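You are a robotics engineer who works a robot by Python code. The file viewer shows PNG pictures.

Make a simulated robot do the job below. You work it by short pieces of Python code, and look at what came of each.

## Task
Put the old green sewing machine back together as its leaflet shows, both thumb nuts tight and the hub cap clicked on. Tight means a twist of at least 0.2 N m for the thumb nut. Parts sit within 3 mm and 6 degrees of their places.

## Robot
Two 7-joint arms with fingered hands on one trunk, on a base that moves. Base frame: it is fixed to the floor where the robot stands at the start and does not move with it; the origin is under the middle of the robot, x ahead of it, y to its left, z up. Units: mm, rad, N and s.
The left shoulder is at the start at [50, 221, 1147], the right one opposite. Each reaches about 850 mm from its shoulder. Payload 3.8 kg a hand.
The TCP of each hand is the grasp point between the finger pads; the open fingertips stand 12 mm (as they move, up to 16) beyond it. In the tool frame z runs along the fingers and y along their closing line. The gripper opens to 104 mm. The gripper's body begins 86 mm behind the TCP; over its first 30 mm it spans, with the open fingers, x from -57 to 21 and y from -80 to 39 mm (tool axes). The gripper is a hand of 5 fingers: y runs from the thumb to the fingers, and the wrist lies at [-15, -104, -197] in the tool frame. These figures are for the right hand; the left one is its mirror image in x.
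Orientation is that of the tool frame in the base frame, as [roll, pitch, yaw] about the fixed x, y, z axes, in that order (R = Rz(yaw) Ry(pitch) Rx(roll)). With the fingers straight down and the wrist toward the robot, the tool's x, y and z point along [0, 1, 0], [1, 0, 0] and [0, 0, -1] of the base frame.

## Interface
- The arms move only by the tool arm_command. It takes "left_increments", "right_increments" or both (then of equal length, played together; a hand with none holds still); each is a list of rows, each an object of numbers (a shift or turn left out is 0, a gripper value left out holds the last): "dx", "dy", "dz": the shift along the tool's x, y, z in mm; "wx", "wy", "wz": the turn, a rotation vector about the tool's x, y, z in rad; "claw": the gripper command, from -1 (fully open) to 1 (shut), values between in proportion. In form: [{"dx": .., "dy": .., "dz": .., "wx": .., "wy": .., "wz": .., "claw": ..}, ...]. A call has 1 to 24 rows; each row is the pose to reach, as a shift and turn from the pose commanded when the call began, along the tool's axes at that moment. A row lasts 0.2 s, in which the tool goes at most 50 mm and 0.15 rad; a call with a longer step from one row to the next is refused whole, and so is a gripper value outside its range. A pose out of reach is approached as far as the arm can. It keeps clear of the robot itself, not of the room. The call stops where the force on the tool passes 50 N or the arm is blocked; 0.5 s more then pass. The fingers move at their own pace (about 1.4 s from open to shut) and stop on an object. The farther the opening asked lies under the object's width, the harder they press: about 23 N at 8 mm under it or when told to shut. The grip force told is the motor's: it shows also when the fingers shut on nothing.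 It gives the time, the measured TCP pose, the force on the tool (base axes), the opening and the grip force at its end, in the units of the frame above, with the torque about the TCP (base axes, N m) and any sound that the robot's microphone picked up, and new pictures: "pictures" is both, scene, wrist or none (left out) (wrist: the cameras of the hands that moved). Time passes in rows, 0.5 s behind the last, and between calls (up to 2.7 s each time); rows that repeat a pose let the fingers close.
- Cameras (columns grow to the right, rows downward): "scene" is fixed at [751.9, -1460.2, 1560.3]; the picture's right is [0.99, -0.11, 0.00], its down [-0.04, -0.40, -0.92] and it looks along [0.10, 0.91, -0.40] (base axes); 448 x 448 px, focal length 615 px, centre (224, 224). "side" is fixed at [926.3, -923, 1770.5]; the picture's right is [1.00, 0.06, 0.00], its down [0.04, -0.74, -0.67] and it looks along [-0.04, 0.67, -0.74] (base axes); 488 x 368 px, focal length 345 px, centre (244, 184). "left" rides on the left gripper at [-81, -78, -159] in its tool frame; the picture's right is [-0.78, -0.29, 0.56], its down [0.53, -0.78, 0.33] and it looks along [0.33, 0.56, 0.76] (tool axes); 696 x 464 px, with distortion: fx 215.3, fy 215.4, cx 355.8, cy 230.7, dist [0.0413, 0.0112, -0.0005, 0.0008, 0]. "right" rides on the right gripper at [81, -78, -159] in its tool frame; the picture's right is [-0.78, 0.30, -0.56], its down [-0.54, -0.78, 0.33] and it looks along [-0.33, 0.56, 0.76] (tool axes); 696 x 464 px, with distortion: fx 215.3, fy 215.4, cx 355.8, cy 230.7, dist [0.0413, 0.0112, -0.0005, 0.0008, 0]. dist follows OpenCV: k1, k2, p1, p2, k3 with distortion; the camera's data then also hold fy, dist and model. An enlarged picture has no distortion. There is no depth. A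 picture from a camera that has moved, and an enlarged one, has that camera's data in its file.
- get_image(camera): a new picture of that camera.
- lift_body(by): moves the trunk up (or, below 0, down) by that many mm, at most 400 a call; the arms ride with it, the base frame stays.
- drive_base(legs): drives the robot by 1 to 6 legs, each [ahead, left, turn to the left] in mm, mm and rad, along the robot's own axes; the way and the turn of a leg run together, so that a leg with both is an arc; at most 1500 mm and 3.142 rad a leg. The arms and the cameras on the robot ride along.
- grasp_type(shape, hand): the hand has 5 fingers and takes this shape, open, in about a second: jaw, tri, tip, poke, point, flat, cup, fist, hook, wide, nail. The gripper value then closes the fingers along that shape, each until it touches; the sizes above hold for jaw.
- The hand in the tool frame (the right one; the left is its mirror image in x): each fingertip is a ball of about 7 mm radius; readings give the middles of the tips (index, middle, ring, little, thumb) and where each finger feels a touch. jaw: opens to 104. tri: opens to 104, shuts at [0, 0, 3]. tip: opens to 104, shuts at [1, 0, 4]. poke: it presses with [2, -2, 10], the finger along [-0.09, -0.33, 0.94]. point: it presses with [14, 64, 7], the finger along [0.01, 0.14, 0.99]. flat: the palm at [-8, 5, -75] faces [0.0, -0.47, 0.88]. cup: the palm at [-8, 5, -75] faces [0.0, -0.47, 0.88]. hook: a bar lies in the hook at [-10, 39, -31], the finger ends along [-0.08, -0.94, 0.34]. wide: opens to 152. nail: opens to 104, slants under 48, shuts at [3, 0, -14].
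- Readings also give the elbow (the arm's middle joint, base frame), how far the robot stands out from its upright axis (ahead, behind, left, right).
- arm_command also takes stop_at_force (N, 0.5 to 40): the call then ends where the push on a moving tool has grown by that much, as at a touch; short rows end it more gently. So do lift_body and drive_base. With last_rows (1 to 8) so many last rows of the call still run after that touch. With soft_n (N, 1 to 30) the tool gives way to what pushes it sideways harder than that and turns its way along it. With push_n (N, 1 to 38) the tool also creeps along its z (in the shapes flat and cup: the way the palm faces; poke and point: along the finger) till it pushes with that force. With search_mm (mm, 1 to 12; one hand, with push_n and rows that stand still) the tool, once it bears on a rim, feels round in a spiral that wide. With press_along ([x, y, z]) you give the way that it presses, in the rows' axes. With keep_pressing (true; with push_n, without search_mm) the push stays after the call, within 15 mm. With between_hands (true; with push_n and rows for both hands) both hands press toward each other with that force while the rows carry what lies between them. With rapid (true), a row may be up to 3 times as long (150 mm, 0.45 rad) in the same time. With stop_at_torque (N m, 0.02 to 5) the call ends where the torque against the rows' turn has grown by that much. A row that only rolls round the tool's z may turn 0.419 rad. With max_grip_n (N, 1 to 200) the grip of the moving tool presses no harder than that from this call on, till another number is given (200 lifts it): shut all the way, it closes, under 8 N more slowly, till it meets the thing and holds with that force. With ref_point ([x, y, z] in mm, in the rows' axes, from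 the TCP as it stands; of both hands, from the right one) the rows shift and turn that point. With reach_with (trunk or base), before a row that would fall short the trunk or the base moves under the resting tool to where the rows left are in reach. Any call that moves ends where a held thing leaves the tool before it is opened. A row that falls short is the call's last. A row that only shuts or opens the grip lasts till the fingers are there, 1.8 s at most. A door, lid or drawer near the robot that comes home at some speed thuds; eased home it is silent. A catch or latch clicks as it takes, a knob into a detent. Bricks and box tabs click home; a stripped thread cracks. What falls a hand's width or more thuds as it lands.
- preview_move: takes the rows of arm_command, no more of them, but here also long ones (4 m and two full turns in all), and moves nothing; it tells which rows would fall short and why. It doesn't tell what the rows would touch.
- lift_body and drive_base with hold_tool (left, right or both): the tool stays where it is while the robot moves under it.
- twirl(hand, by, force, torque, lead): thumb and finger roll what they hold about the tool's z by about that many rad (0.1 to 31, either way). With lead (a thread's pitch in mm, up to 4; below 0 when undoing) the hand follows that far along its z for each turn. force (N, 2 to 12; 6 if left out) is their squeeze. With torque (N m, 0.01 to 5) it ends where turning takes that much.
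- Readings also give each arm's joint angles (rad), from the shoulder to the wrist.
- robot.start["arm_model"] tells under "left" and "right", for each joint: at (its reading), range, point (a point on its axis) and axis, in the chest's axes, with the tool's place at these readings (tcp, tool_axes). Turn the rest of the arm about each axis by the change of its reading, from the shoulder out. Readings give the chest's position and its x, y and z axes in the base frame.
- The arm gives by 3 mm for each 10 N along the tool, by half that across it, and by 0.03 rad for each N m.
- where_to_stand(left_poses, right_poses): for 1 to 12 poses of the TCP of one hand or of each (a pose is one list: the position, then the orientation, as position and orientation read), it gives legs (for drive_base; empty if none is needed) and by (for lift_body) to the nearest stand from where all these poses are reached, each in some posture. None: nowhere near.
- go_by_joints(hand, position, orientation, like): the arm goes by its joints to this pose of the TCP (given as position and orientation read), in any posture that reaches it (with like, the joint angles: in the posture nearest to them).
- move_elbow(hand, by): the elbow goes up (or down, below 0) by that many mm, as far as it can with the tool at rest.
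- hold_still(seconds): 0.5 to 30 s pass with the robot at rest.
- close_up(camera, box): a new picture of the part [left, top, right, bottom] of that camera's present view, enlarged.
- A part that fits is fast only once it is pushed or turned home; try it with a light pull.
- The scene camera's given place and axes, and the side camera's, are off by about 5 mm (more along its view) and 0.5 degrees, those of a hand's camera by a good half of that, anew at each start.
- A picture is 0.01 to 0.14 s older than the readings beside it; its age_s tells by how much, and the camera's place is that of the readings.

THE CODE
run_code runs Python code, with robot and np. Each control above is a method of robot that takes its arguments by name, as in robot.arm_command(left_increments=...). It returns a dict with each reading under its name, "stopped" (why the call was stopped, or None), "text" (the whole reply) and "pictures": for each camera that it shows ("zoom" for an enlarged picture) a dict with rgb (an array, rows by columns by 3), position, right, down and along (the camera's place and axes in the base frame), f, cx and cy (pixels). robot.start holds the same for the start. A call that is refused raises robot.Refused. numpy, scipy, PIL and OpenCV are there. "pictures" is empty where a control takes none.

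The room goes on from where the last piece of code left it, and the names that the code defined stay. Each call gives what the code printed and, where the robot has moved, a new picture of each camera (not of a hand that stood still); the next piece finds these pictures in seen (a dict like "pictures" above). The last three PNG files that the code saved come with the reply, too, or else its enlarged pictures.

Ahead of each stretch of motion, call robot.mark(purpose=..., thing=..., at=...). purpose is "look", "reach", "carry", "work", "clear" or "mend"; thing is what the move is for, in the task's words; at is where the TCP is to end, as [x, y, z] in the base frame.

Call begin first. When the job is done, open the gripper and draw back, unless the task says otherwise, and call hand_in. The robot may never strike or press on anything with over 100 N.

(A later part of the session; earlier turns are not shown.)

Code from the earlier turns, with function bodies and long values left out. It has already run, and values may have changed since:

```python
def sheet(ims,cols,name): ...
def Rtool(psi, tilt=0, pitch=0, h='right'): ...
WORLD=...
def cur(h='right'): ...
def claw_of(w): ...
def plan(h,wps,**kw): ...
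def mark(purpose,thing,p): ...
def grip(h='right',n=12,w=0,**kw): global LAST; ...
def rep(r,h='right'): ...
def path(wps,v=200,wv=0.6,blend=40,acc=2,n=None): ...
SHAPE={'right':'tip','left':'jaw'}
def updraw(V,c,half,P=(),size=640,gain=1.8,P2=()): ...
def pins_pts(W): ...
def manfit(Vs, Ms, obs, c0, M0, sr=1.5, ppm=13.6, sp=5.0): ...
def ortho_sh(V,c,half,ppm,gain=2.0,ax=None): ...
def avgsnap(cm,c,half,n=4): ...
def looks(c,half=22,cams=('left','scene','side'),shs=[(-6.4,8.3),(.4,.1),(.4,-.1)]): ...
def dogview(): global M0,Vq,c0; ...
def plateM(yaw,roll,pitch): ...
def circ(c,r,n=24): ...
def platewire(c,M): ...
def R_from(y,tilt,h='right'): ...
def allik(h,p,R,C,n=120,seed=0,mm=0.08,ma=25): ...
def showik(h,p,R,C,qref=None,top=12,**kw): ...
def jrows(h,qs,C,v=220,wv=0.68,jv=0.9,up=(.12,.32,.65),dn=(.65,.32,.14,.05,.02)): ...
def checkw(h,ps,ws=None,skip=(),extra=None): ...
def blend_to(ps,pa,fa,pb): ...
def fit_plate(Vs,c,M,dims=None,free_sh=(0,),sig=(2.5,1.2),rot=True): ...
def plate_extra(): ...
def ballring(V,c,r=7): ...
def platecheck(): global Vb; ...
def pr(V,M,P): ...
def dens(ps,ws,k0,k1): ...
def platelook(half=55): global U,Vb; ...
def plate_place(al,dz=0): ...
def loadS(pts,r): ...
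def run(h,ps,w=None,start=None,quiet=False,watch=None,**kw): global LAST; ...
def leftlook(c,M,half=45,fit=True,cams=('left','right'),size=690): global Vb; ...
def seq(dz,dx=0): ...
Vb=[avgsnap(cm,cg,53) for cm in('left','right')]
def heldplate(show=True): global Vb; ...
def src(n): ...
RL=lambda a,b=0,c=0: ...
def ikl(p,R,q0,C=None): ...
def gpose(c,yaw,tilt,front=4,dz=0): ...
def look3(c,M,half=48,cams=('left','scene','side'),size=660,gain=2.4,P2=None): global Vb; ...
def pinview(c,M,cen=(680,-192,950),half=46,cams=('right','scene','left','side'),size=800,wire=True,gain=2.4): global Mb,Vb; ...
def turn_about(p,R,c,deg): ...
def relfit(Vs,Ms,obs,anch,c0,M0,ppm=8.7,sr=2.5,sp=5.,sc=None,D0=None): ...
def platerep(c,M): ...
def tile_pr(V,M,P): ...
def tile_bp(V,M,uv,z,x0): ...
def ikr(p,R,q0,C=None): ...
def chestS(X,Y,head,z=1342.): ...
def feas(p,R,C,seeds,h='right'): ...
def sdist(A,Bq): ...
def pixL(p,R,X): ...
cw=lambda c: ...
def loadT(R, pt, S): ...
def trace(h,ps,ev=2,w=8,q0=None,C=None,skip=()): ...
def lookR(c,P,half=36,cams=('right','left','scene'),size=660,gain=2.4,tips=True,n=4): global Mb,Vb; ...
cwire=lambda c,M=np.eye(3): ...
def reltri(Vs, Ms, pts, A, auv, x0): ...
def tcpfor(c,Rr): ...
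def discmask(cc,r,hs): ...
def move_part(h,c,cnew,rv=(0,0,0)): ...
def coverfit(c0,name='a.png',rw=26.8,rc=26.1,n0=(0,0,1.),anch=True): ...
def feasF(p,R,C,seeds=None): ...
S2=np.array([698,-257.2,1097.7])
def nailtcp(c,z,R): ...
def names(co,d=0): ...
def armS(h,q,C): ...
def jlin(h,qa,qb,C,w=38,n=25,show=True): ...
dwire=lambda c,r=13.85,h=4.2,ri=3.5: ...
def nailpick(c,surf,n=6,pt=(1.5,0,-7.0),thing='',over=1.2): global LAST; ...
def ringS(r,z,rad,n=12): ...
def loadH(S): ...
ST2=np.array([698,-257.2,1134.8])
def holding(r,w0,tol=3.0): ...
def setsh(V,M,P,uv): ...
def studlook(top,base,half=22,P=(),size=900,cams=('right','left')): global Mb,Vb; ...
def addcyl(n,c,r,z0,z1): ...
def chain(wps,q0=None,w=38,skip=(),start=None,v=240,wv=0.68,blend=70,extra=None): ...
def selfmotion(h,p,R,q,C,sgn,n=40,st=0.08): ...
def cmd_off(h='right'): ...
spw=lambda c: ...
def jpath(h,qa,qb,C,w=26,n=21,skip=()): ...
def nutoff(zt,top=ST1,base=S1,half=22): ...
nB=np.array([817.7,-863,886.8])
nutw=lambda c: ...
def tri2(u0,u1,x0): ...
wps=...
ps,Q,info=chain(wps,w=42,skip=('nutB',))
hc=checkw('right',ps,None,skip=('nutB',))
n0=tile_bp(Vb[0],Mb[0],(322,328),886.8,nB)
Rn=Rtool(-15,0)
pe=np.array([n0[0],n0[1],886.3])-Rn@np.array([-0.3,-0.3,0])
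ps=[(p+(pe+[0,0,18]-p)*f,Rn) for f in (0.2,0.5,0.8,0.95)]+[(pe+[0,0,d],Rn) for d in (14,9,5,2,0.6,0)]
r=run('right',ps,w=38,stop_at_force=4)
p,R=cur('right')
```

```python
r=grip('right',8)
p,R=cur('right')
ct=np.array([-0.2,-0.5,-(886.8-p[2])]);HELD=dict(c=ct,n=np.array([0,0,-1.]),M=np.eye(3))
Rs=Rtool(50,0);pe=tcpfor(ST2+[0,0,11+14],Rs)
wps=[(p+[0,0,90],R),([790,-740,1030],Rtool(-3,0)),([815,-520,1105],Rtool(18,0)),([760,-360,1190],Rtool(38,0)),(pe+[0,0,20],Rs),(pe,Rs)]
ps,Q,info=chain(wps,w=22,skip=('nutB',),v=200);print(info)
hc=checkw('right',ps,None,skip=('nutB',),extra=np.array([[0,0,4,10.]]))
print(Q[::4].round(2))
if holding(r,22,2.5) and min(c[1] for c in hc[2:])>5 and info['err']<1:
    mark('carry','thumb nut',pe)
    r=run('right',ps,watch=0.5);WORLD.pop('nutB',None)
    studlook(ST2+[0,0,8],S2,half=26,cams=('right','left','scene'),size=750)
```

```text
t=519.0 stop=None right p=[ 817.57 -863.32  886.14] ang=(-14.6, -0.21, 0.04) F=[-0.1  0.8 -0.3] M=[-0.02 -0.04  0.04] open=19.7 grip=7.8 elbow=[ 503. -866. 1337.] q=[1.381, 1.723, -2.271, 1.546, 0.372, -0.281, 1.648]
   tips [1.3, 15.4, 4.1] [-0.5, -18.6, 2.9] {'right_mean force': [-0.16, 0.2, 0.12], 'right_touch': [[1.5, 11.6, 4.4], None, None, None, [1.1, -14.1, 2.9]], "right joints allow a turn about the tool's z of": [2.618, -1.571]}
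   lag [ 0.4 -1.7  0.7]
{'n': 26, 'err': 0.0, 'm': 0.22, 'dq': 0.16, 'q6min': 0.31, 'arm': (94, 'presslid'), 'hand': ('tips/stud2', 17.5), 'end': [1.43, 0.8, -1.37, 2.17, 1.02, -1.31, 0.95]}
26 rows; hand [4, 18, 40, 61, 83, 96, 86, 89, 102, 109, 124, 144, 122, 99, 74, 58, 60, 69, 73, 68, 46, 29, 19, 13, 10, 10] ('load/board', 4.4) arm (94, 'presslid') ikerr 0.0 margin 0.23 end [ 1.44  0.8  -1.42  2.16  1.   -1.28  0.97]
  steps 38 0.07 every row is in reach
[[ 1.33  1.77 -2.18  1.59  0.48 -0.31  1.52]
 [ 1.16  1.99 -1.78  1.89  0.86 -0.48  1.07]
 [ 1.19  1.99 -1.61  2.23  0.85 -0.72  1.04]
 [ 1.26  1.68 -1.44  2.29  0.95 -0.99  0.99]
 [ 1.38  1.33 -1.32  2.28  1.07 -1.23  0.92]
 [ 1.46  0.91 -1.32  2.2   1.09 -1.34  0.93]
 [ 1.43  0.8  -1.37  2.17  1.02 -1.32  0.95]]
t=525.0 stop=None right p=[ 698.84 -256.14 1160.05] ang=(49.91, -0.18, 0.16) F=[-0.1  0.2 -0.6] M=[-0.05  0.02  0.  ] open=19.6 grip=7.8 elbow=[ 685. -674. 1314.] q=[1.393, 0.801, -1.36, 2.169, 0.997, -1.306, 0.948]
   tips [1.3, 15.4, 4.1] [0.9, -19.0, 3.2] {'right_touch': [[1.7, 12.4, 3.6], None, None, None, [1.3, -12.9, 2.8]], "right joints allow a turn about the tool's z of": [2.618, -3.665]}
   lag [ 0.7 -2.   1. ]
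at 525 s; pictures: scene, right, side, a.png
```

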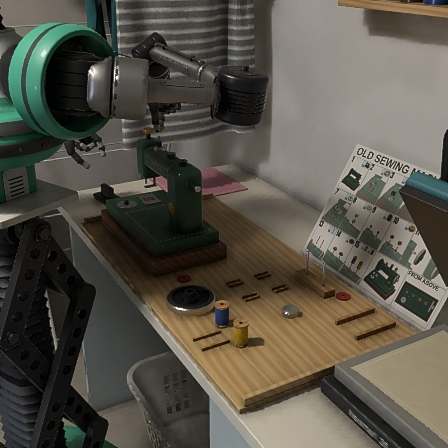

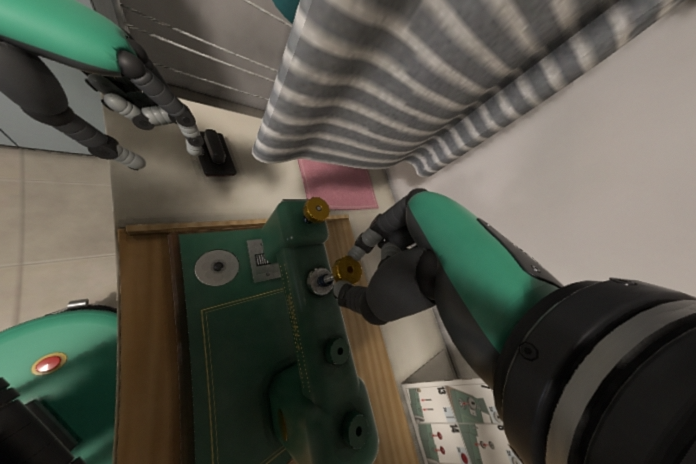

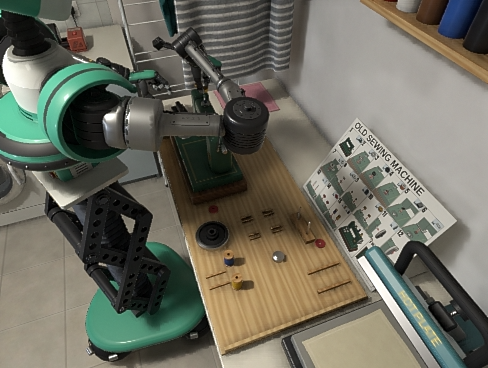

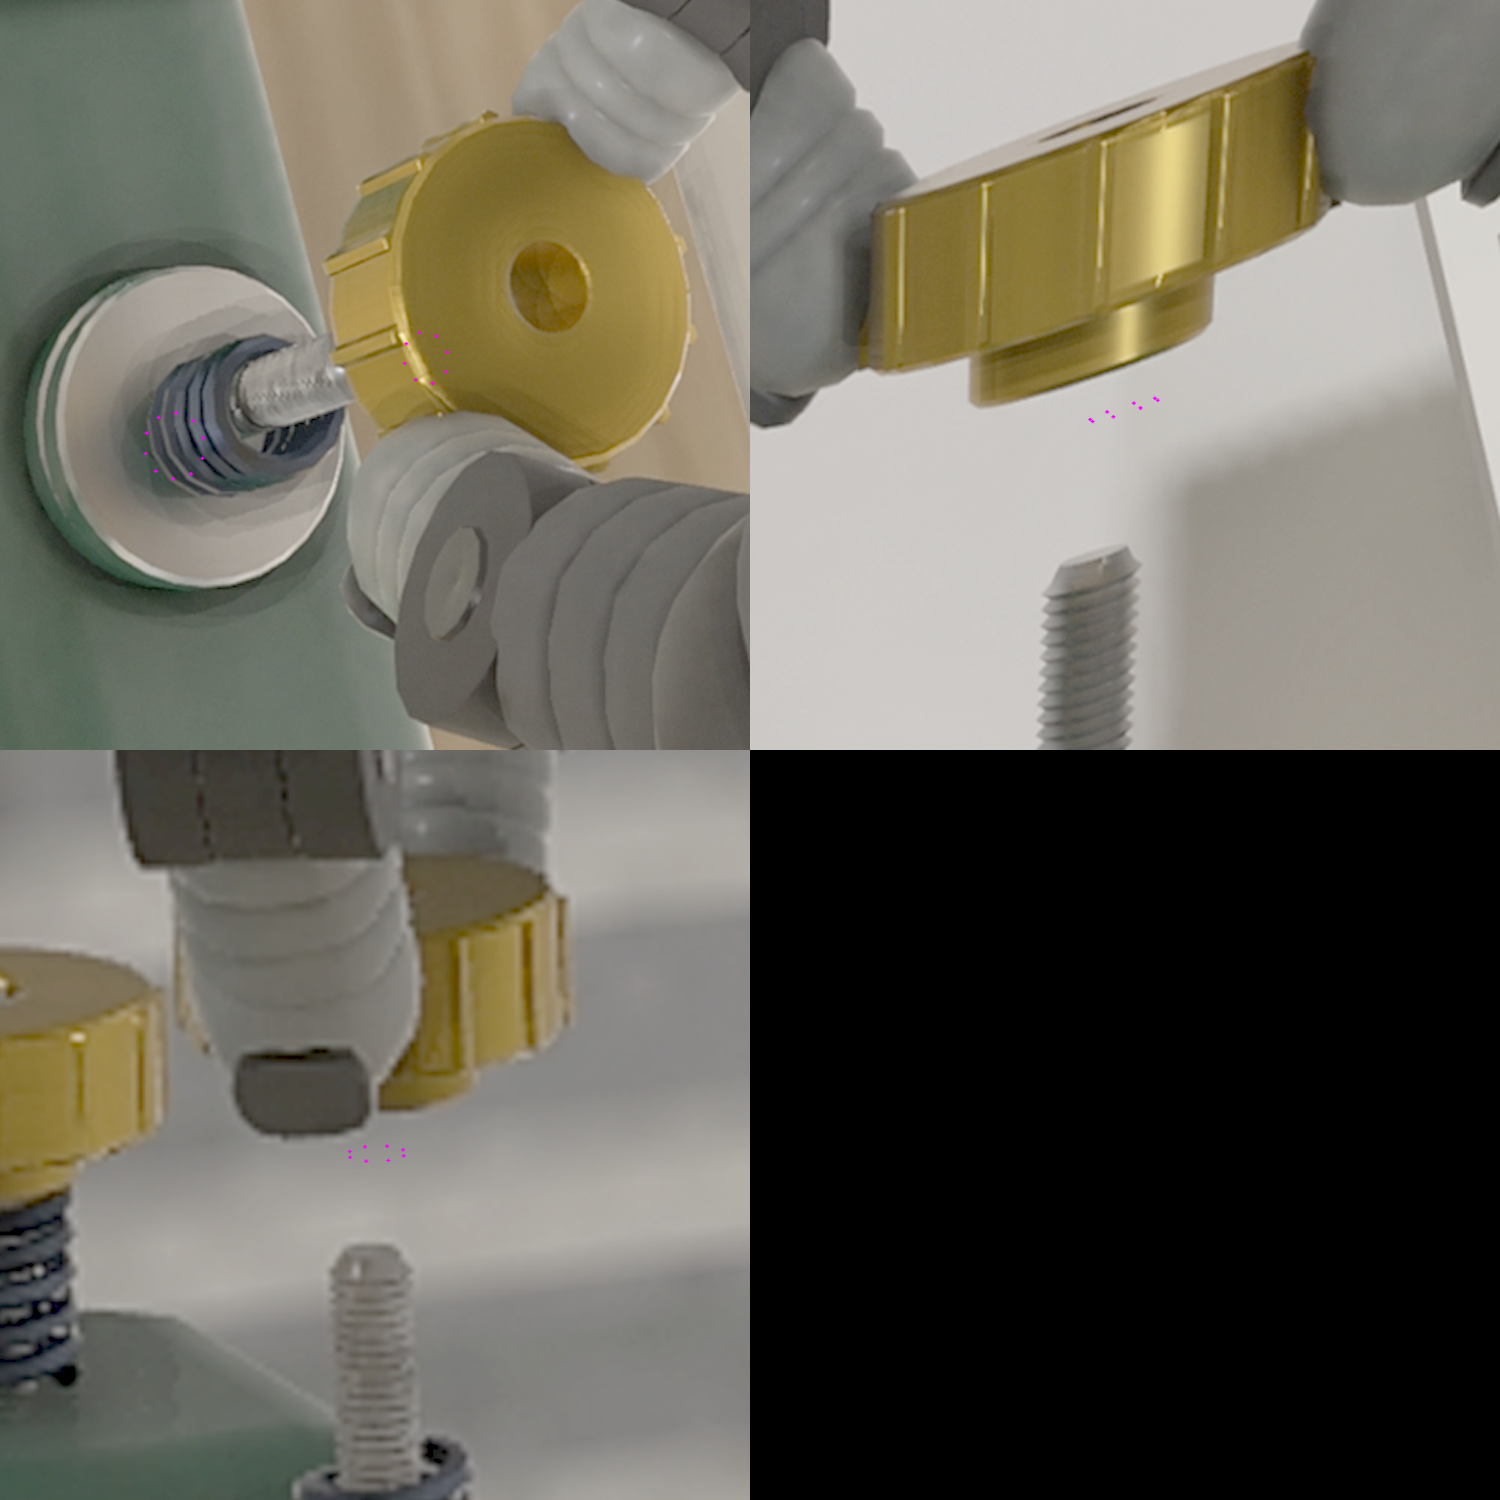

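```python
a0=tile_pr(Vb[0],Mb[0],ST2)
auv=[a0,(345,556),(371,499)]
cb,res=reltri(Vb,Mb,[None,(342,363),(374,332)],ST2,auv,ST2+[0,0,12]);print('bottom',(cb-ST2).round(1),res)
ct3,res=reltri(Vb,Mb,[None,(350,121),(368,143)],ST2,auv,ST2+[0,0,24]);print('top L+S',(ct3-ST2).round(1),res)
ct2,res=reltri(Vb,Mb,[(551,287),(350,121),None],ST2,auv,ST2+[0,0,24]);print('top R+L',(ct2-ST2).round(1),res)
p,R=cur('right');print(p-ST2,R.T@(ct2-p))
for V,M in zip(Vb,Mb): print(tile_pr(V,M,ST2+[0,0,10])-tile_pr(V,M,ST2),tile_pr(V,M,ST2+[1,0,0])-tile_pr(V,M,ST2),tile_pr(V,M,ST2+[0,1,0])-tile_pr(V,M,ST2))
```

```text
bottom [ 0.9  0.4 11.6] [-0. -1. -0.  1.]
top L+S [ 1.1  0.5 25.1] [ 0.  1.  0. -1.]
top R+L [ 0.5  1.3 25.5] [-3.  8. -7. -3.]
[ 0.83556023  1.05540548 25.24703175] [ 0.44002746 -0.01211818 -0.22316927]
[ 63.73843087 -22.27877095] [10.44697749 -2.74969727] [ -3.16779685 -12.28553122]
[   8.86210069 -168.51414939] [-8.0939206   0.43561379] [-15.23537304   5.55428736]
[  -5.8692152  -140.18100314] [13.21998924 -1.91215259] [-5.82797612 -3.46477975]
at 525 s; pictures: none, as the robot has not moved
```

```python
p,R=cur('right')
pe=p+np.array([-0.9,-0.4,-9.6])
mark('carry','thumb nut',pe+[0,0,-13])
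r=run('right',plan('right',[(pe,R)],v=60))
studlook(ST2,S2,half=20,cams=('right','left','scene'),size=750)
```

```text
t=525.9 stop=None right p=[ 699.52 -256.81 1149.95] ang=(49.82, -0.12, 0.11) F=[ 0.3 -0.1  0.4] M=[-0.01  0.01  0.  ] open=19.6 grip=7.6 elbow=[ 683. -677. 1311.] q=[1.374, 0.805, -1.37, 2.171, 0.97, -1.292, 0.953]
   tips [1.3, 15.4, 4.1] [0.9, -19.0, 3.2] {'right_touch': [[1.2, 12.6, 3.2], None, None, None, [0.5, -12.5, 2.4]], "right joints allow a turn about the tool's z of": [2.618, -3.665]}
   lag [-0.6 -2.   1.1]
at 526 s; pictures: scene, right, side, a.png
```

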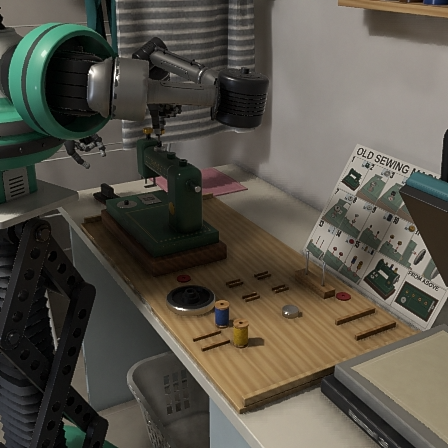

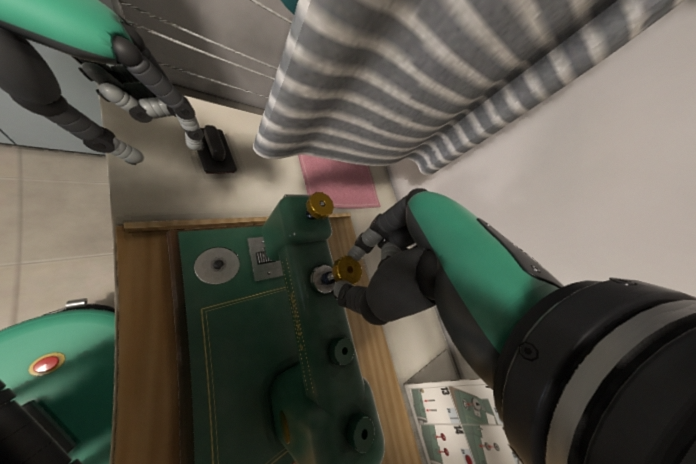

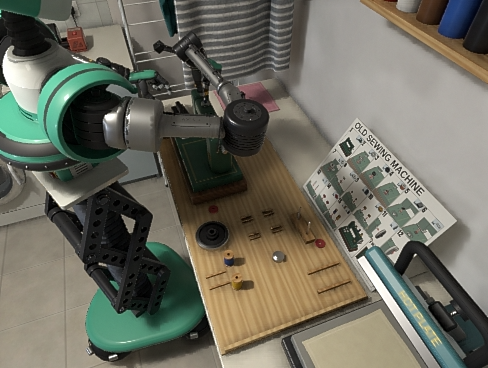

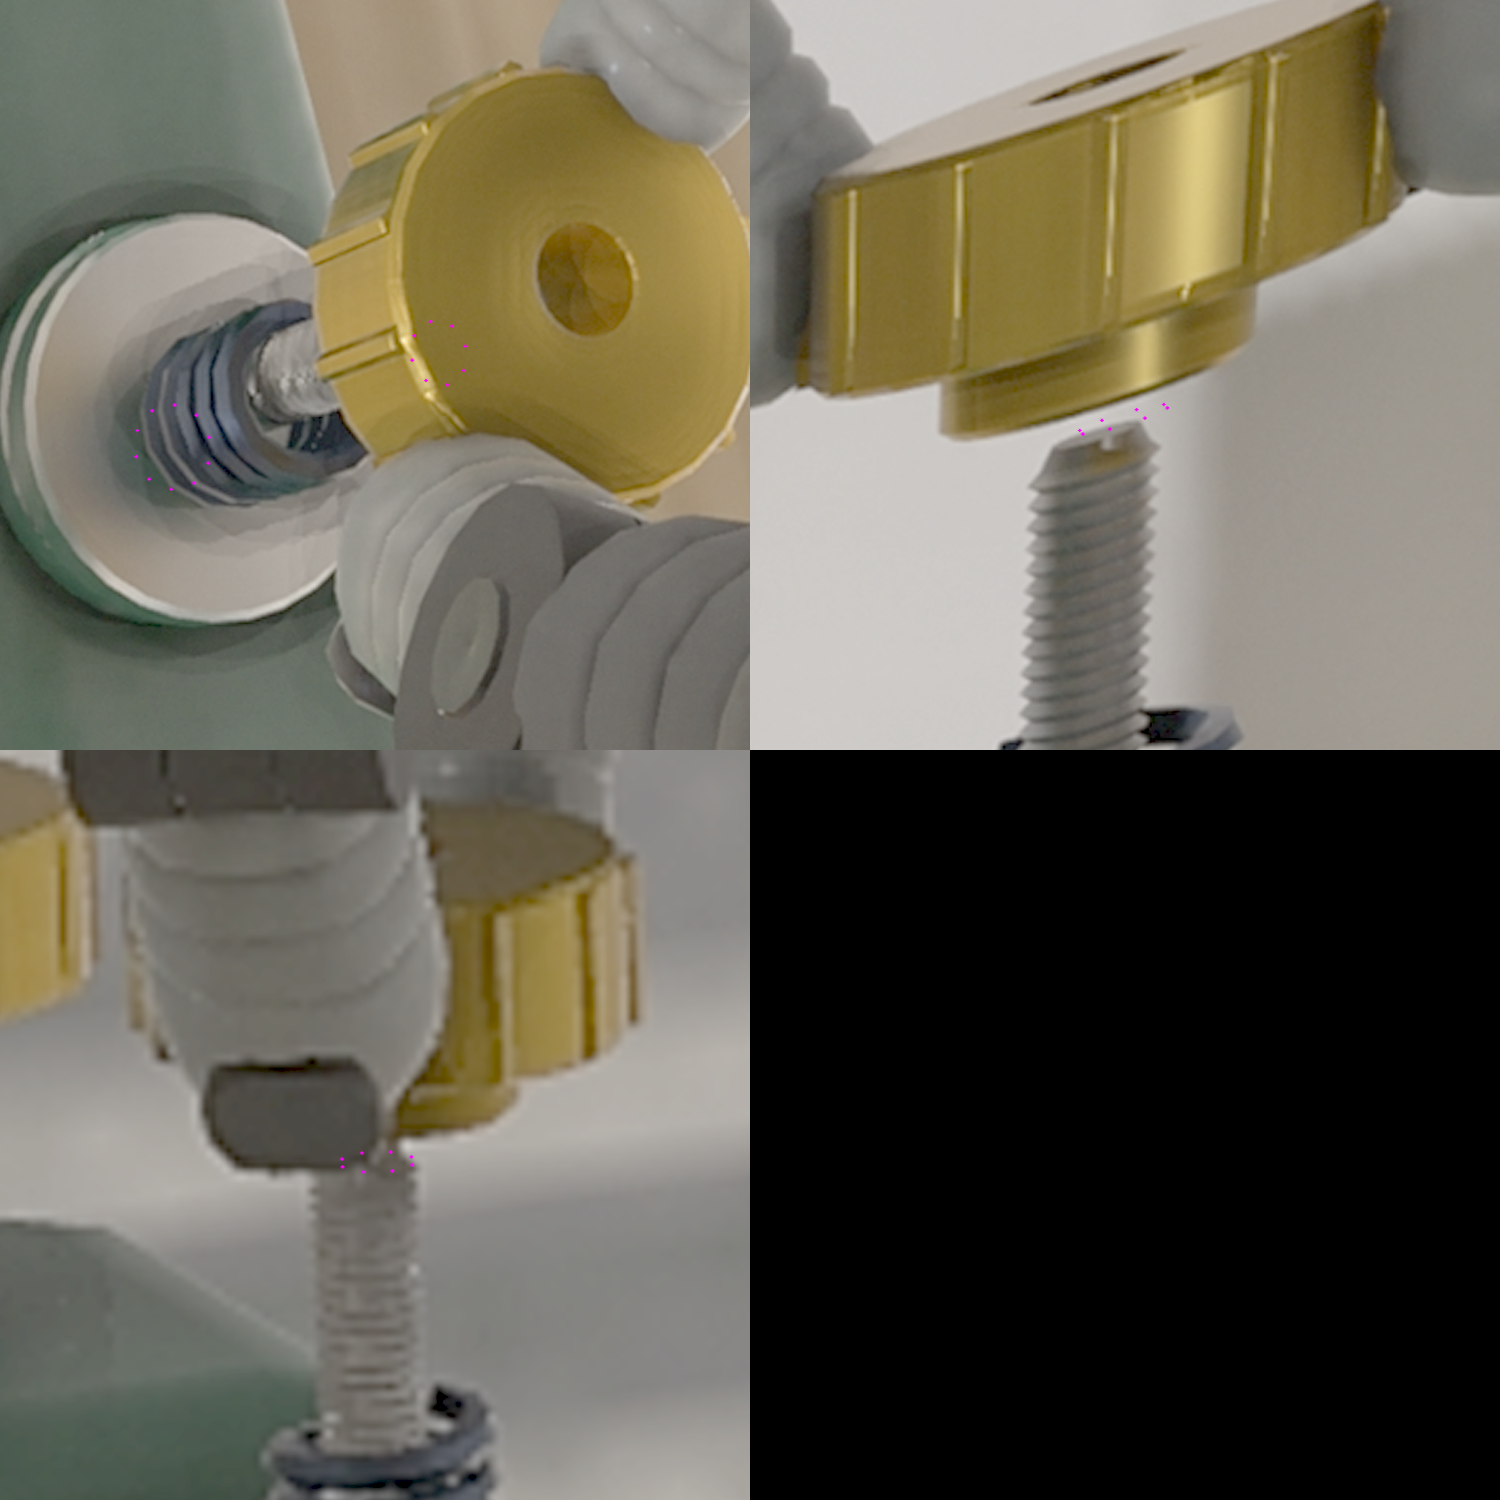

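```python
p,R=cur('right')
d0=np.array([-1.15,0.6,0])
ps=[(p+d0*0.8,R),(p+d0+[0,0,-0.5],R)]+[(p+d0+[0,0,-d],R) for d in np.arange(1.5,18.1,1.5)]
r=run('right',ps,stop_at_force=2.5)
studlook(ST2,S2,half=20,cams=('right','left','scene'),size=600)
```

```text
t=528.7 stop=stopped in row 11 (right hand): the force on the tool changed by as much as was asked; the commanded pose now lies on the row's line, as far along as the tool got right p=[ 697.5  -257.73 1139.24] ang=(49.88, -0.11, 0.16) F=[-0.1 -0.2  0.3] M=[ 0.02 -0.05  0.  ] open=19.6 grip=8.0 elbow=[ 681. -675. 1303.] q=[1.351, 0.806, -1.384, 2.175, 0.939, -1.278, 0.962]
   tips [1.3, 15.4, 4.1] [1.0, -17.5, 3.5] {'right_touch': [[1.3, 12.3, 3.3], None, None, None, [0.8, -12.6, 2.4]], "right joints allow a turn about the tool's z of": [2.094, -3.665], 'stopped in row 11 (right hand)': "the force on the tool changed by as much as was asked; the commanded pose now lies on the row's line, as far along as the tool got"}
   lag [ 0.3 -0.4  0.9]
at 529 s; pictures: scene, right, side, a.png
```

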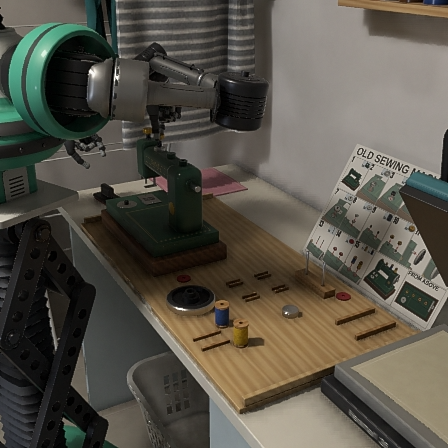

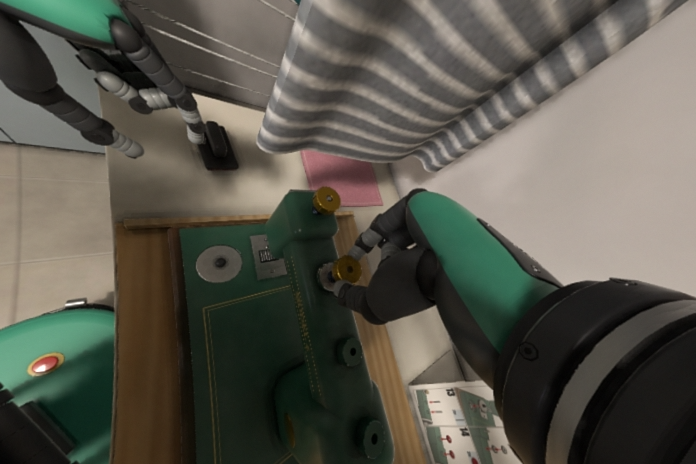

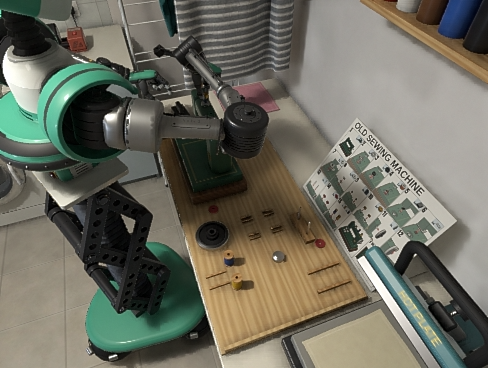

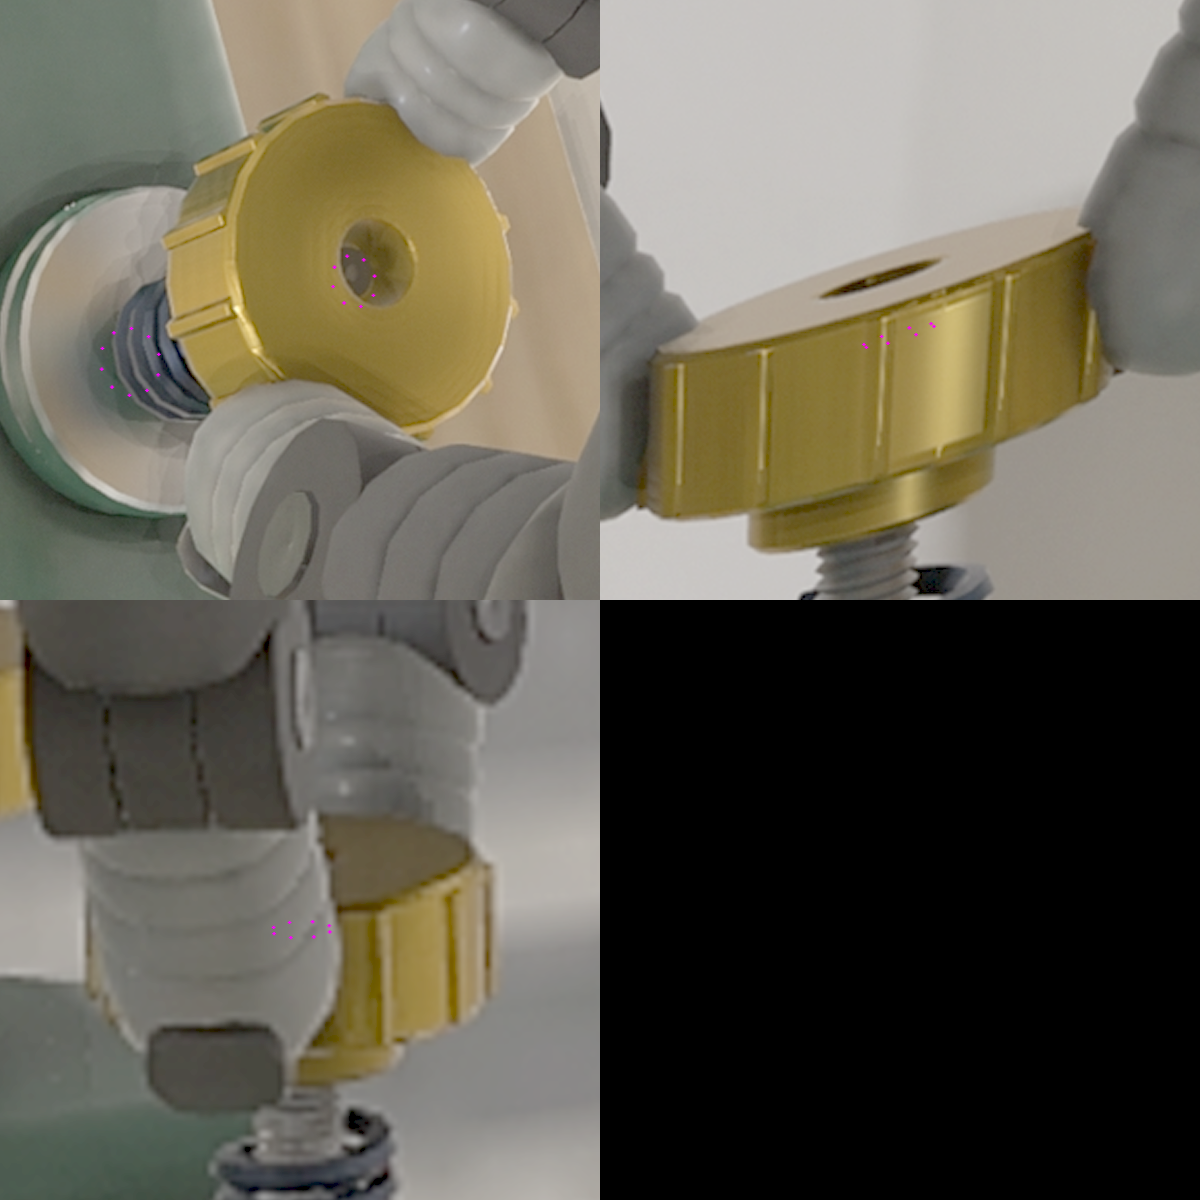

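```python
p,R=cur('right')
mark('work','thumb nut',p+[0,0,-6])
r=robot.twirl(hand='right',by=18.8,lead=1.5,torque=0.25,force=8);LAST=r
print(r['text'][r['text'].find('chest axes'):])
rep(r,'right')
studlook(ST2+[0,0,-8],S2,half=22,cams=('right','left'),size=700)
p,R=cur('right');print([tile_pr(Vb[0],Mb[0],p+R@np.array([x,y,-(1135.5-p[2])])).round(0) for x,y in ((0,0),(1,0),(0,1))])
```

```text
chest axes: [[0.6651, 0.7467, -0.0047], [-0.7467, 0.6651, -0.0001], [0.0031, 0.0036, 1.0]]
fingers rolled: 18.78
strokes: 24
t=576.4 stop=None right p=[ 697.32 -258.01 1134.94] ang=(49.77, -0.13, 0.03) F=[ 0.   0.  -0.3] M=[ 0.    0.   -0.02] open=27.0 grip=0.1 elbow=[ 682. -675. 1304.] q=[1.342, 0.806, -1.389, 2.175, 0.927, -1.272, 0.963]
   tips [5.0, 20.9, 5.5] [-4.6, -22.6, 3.4] {'fingers rolled': 18.78, 'strokes': 24}
   lag [ 0.3 -0.2  1.5]
[array([468., 319.]), array([457., 312.]), array([472., 307.])]
at 576 s; pictures: scene, right, side, a.png
```

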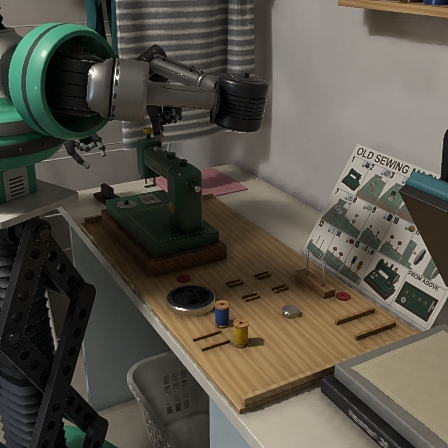

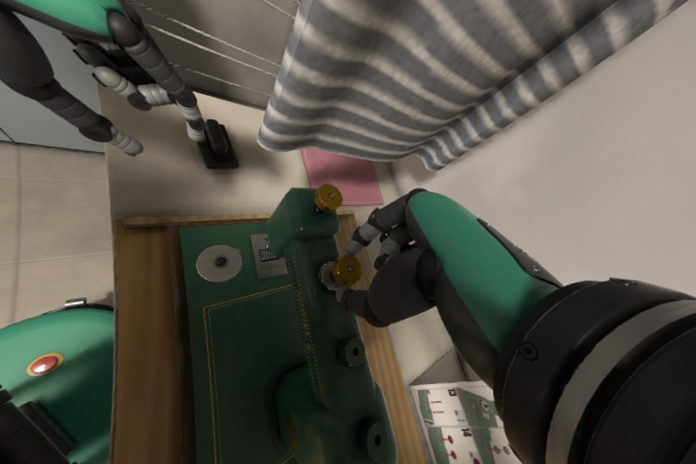

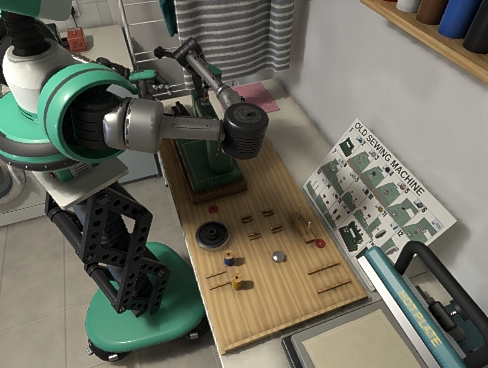

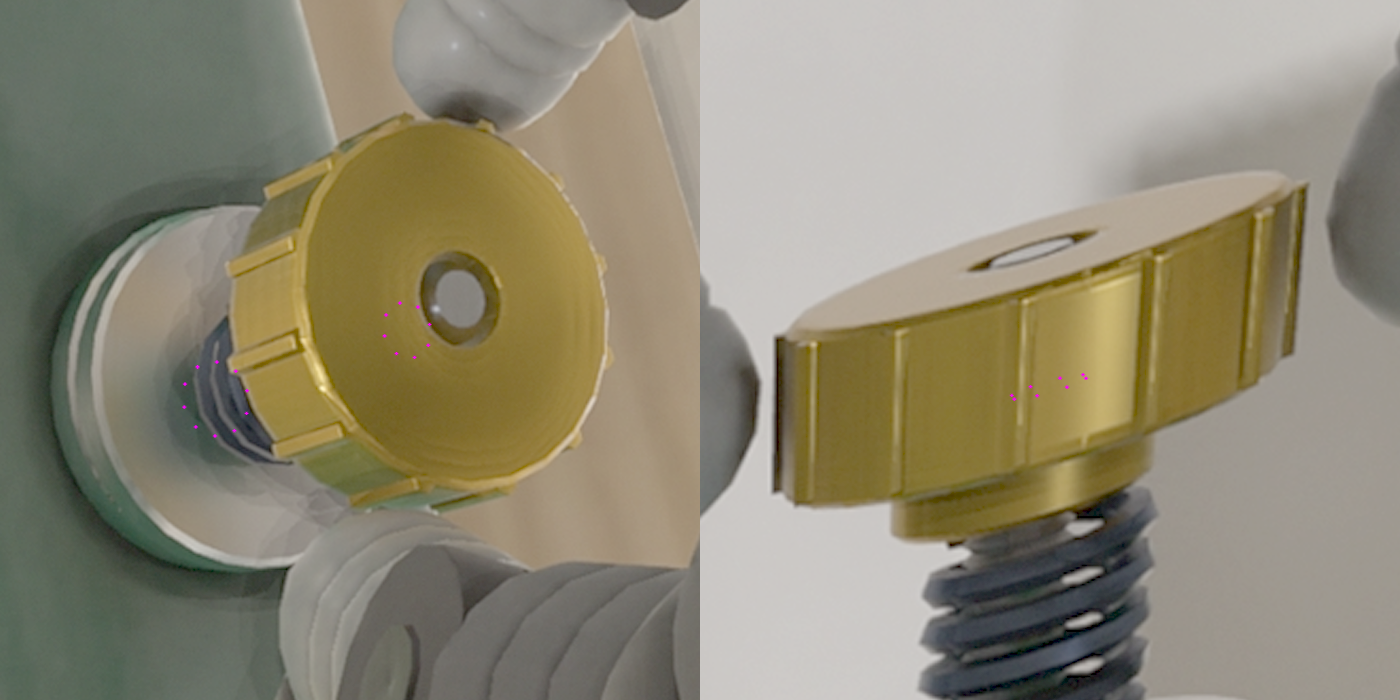

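```python
r=robot.twirl(hand='right',by=4.0,lead=1.0,torque=0.25,force=12);LAST=r
print(r['text'][r['text'].find('chest axes'):]);print(r['stopped'])
rep(r,'right')
studlook(ST2+[0,0,-8],S2,half=22,cams=('right','left'),size=700)
p,R=cur('right');print([tile_pr(Vb[0],Mb[0],p+R@np.array([x,y,-(1135.0-p[2])])).round(0) for x,y in ((0,0),(1,0),(0,1))])
```

```text
chest axes: [[0.6651, 0.7467, -0.0044], [-0.7467, 0.6651, -0.0001], [0.0028, 0.0033, 1.0]]
fingers rolled: 3.997
strokes: 6
None
t=598.5 stop=None right p=[ 697.04 -264.08 1134.81] ang=(-20.61, 0.22, -0.13) F=[-2.1 -0.5 -0.5] M=[0.03 0.02 0.01] open=31.6 grip=0.0 elbow=[ 692. -554. 1332.] q=[1.499, 0.407, -1.55, 1.943, 1.0, -2.009, 2.206]
   tips [0.7, 17.4, 3.3] [-1.2, -20.4, 1.6] {'right_mean force': [-0.82, -2.35, -0.21], 'right_touch': [None, None, None, None, [2.5, -14.7, 1.8]], 'fingers rolled': 3.997, 'strokes': 6}
   lag [-0.6 -1.6  0.8]
[array([547., 335.]), array([536., 328.]), array([551., 322.])]
at 599 s; pictures: scene, right, side, a.png
```

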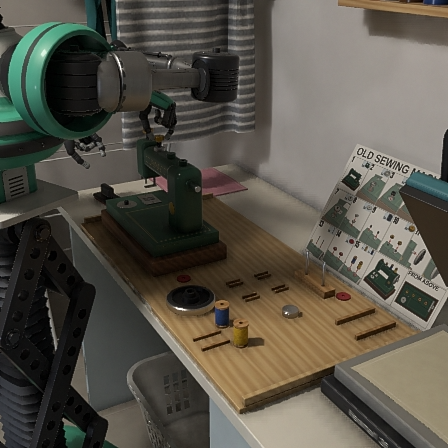

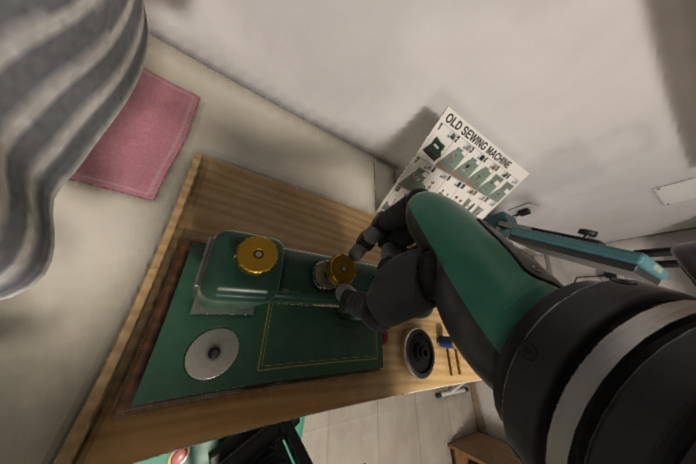

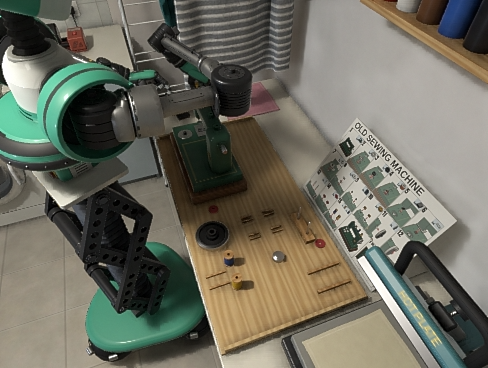

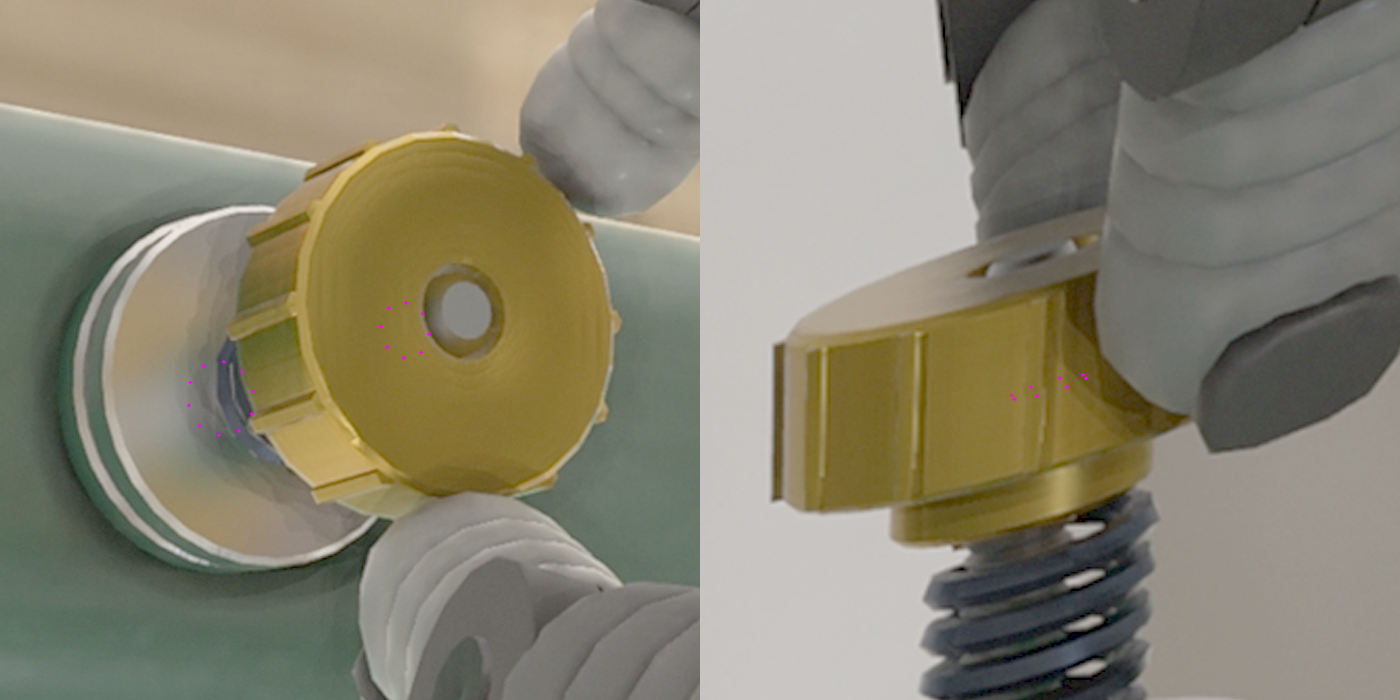

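```python
addcyl('nut2',ST2,13.6,1120,1135)
p,R=cur('right')
mark('work','thumb nut',[697.2,-255.6,1143.6])
r=robot.arm_command(right_increments=[{'claw':claw_of(42)}]);LAST=r;rep(r,'right')
p,R=cur('right')
wps=[([697.2,-259,1152],Rtool(-10,0)),([697.2,-255.6,1153],Rtool(73,0))]
ps=path([(p,R)]+[(np.array(a,float),b) for a,b in wps],v=150,wv=0.7,blend=12)
ps+=[(np.array([697.2,-255.6,z]),Rtool(a,0)) for z,a in ((1152.5,71.5),(1151.5,69),(1151,68))]
ws=[None]*5+[20.5]*(len(ps)-5)
hc=checkw('right',ps,ws)
r=run('right',ps,w=ws)
def nutview(S,base,zt,half=26):
    global Vb,Mb
    cen=np.array([S[0],S[1],zt])
    Vb=[avgsnap(cm,cen,half+12) for cm in ('right','left')]
    out=[updraw(V,cen,half,P=circ(cen,13,12)[0],size=800,gain=2.2) for V in Vb]
    Mb=[o[1] for o in out];sheet([o[0] for o in out],2,'a.png')
    p,R=cur('right');print([tile_pr(Vb[0],Mb[0],p+R@np.array([x,y,-(zt-p[2])])).round(0) for x,y in ((0,0),(1,0),(0,1))])
nutview(ST2,S2,1134.8)
```

```text
t=599.6 stop=None right p=[ 697.35 -264.02 1134.8 ] ang=(-20.63, 0.22, -0.13) F=[ 0.8  0.5 -0.8] M=[-0.01  0.04 -0.01] open=42.5 grip=0.1 elbow=[ 692. -554. 1332.] q=[1.499, 0.407, -1.55, 1.943, 1.0, -2.009, 2.206]
   tips [-0.1, 27.8, 4.3] [-0.2, -29.9, 2.8] {'right_mean force': [-0.18, -0.09, -0.14], "right joints allow a turn about the tool's z of": [0.873, -4.887]}
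   lag [-0.7 -1.9  1.1]
20 rows; hand [7, 9, 14, 15, 15, 10, 8, 8, 8, 8, 8, 8, 9, 9, 9, 9, 9, 8, 7, 7] ('tips/nut2', 7.1) arm (146, 'towel') ikerr 0.0 margin 0.01 end [ 1.55  0.86 -1.55  2.11  1.21 -1.02  0.6 ]
  steps 9 0.131 every row is in reach
t=603.9 stop=None right p=[ 697.22 -256.54 1150.27] ang=(68.34, 0.21, 0.51) F=[ 0.6  0.3 -0.2] M=[ 0.    0.01 -0.02] open=19.7 grip=0.0 elbow=[ 682. -689. 1364.] q=[1.667, 0.867, -1.665, 2.126, 1.246, -0.956, 0.62]
   tips [-0.5, 17.2, 4.6] [0.1, -19.6, 2.6] {"right joints allow a turn about the tool's z of": [2.443, -3.316]}
   lag [-0.8 -0.5  1.8]
[array([391., 387.]), array([379., 380.]), array([396., 374.])]
at 604 s; pictures: scene, right, side, a.png
```

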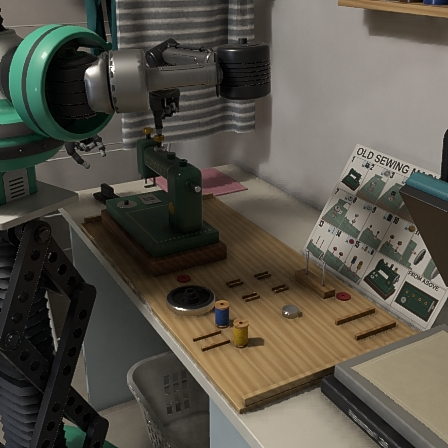

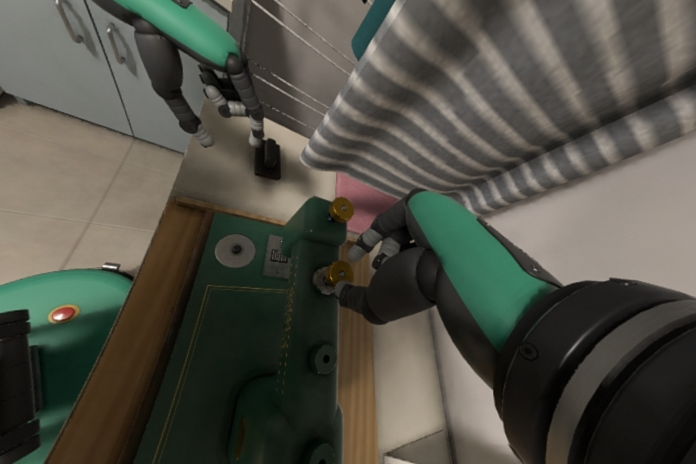

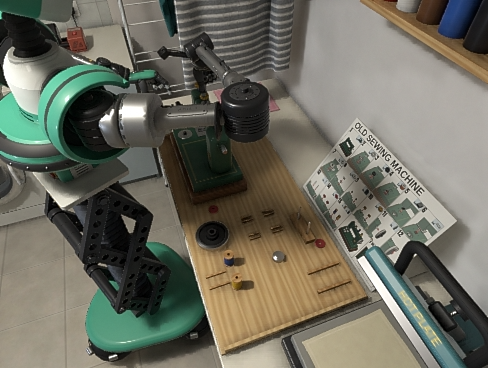

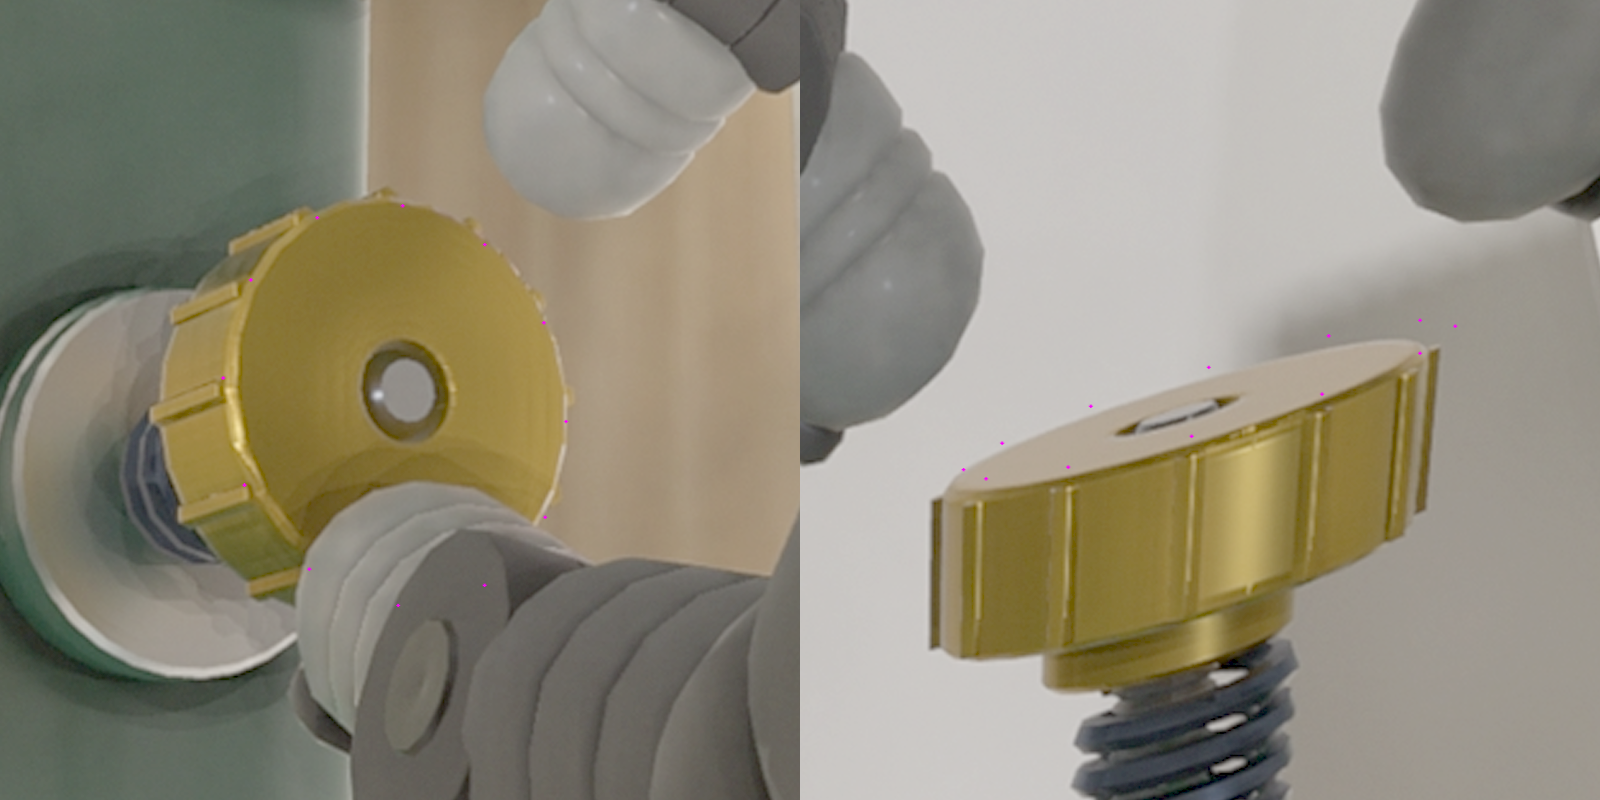

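```python
rows=[{'dx':-0.7,'dy':-0.9,'dz':1.5}]+[{'dx':-0.7,'dy':-0.9,'dz':float(z)} for z in np.arange(3,14.1,1.0)]
r=robot.arm_command(right_increments=rows,stop_at_force=7);LAST=r;rep(r,'right')
nutview(ST2,S2,1134.8)
```

```text
t=607.0 stop=None right p=[ 696.14 -256.62 1136.64] ang=(68.34, 0.19, 0.58) F=[0.5 0.8 0.6] M=[-0.01  0.    0.  ] open=21.3 grip=0.0 elbow=[ 679. -691. 1356.] q=[1.641, 0.871, -1.677, 2.129, 1.21, -0.939, 0.627]
   tips [-0.1, 18.5, 3.7] [0.1, -19.6, 2.6] {'right_touch': [[-0.3, 13.6, 4.8], None, None, None, [1.6, -11.7, 2.5]], "right joints allow a turn about the tool's z of": [2.443, -3.316]}
   lag [ 0.6 -1.3  1.3]
[array([376., 388.]), array([364., 380.]), array([381., 374.])]
at 607 s; pictures: scene, right, side, a.png
```

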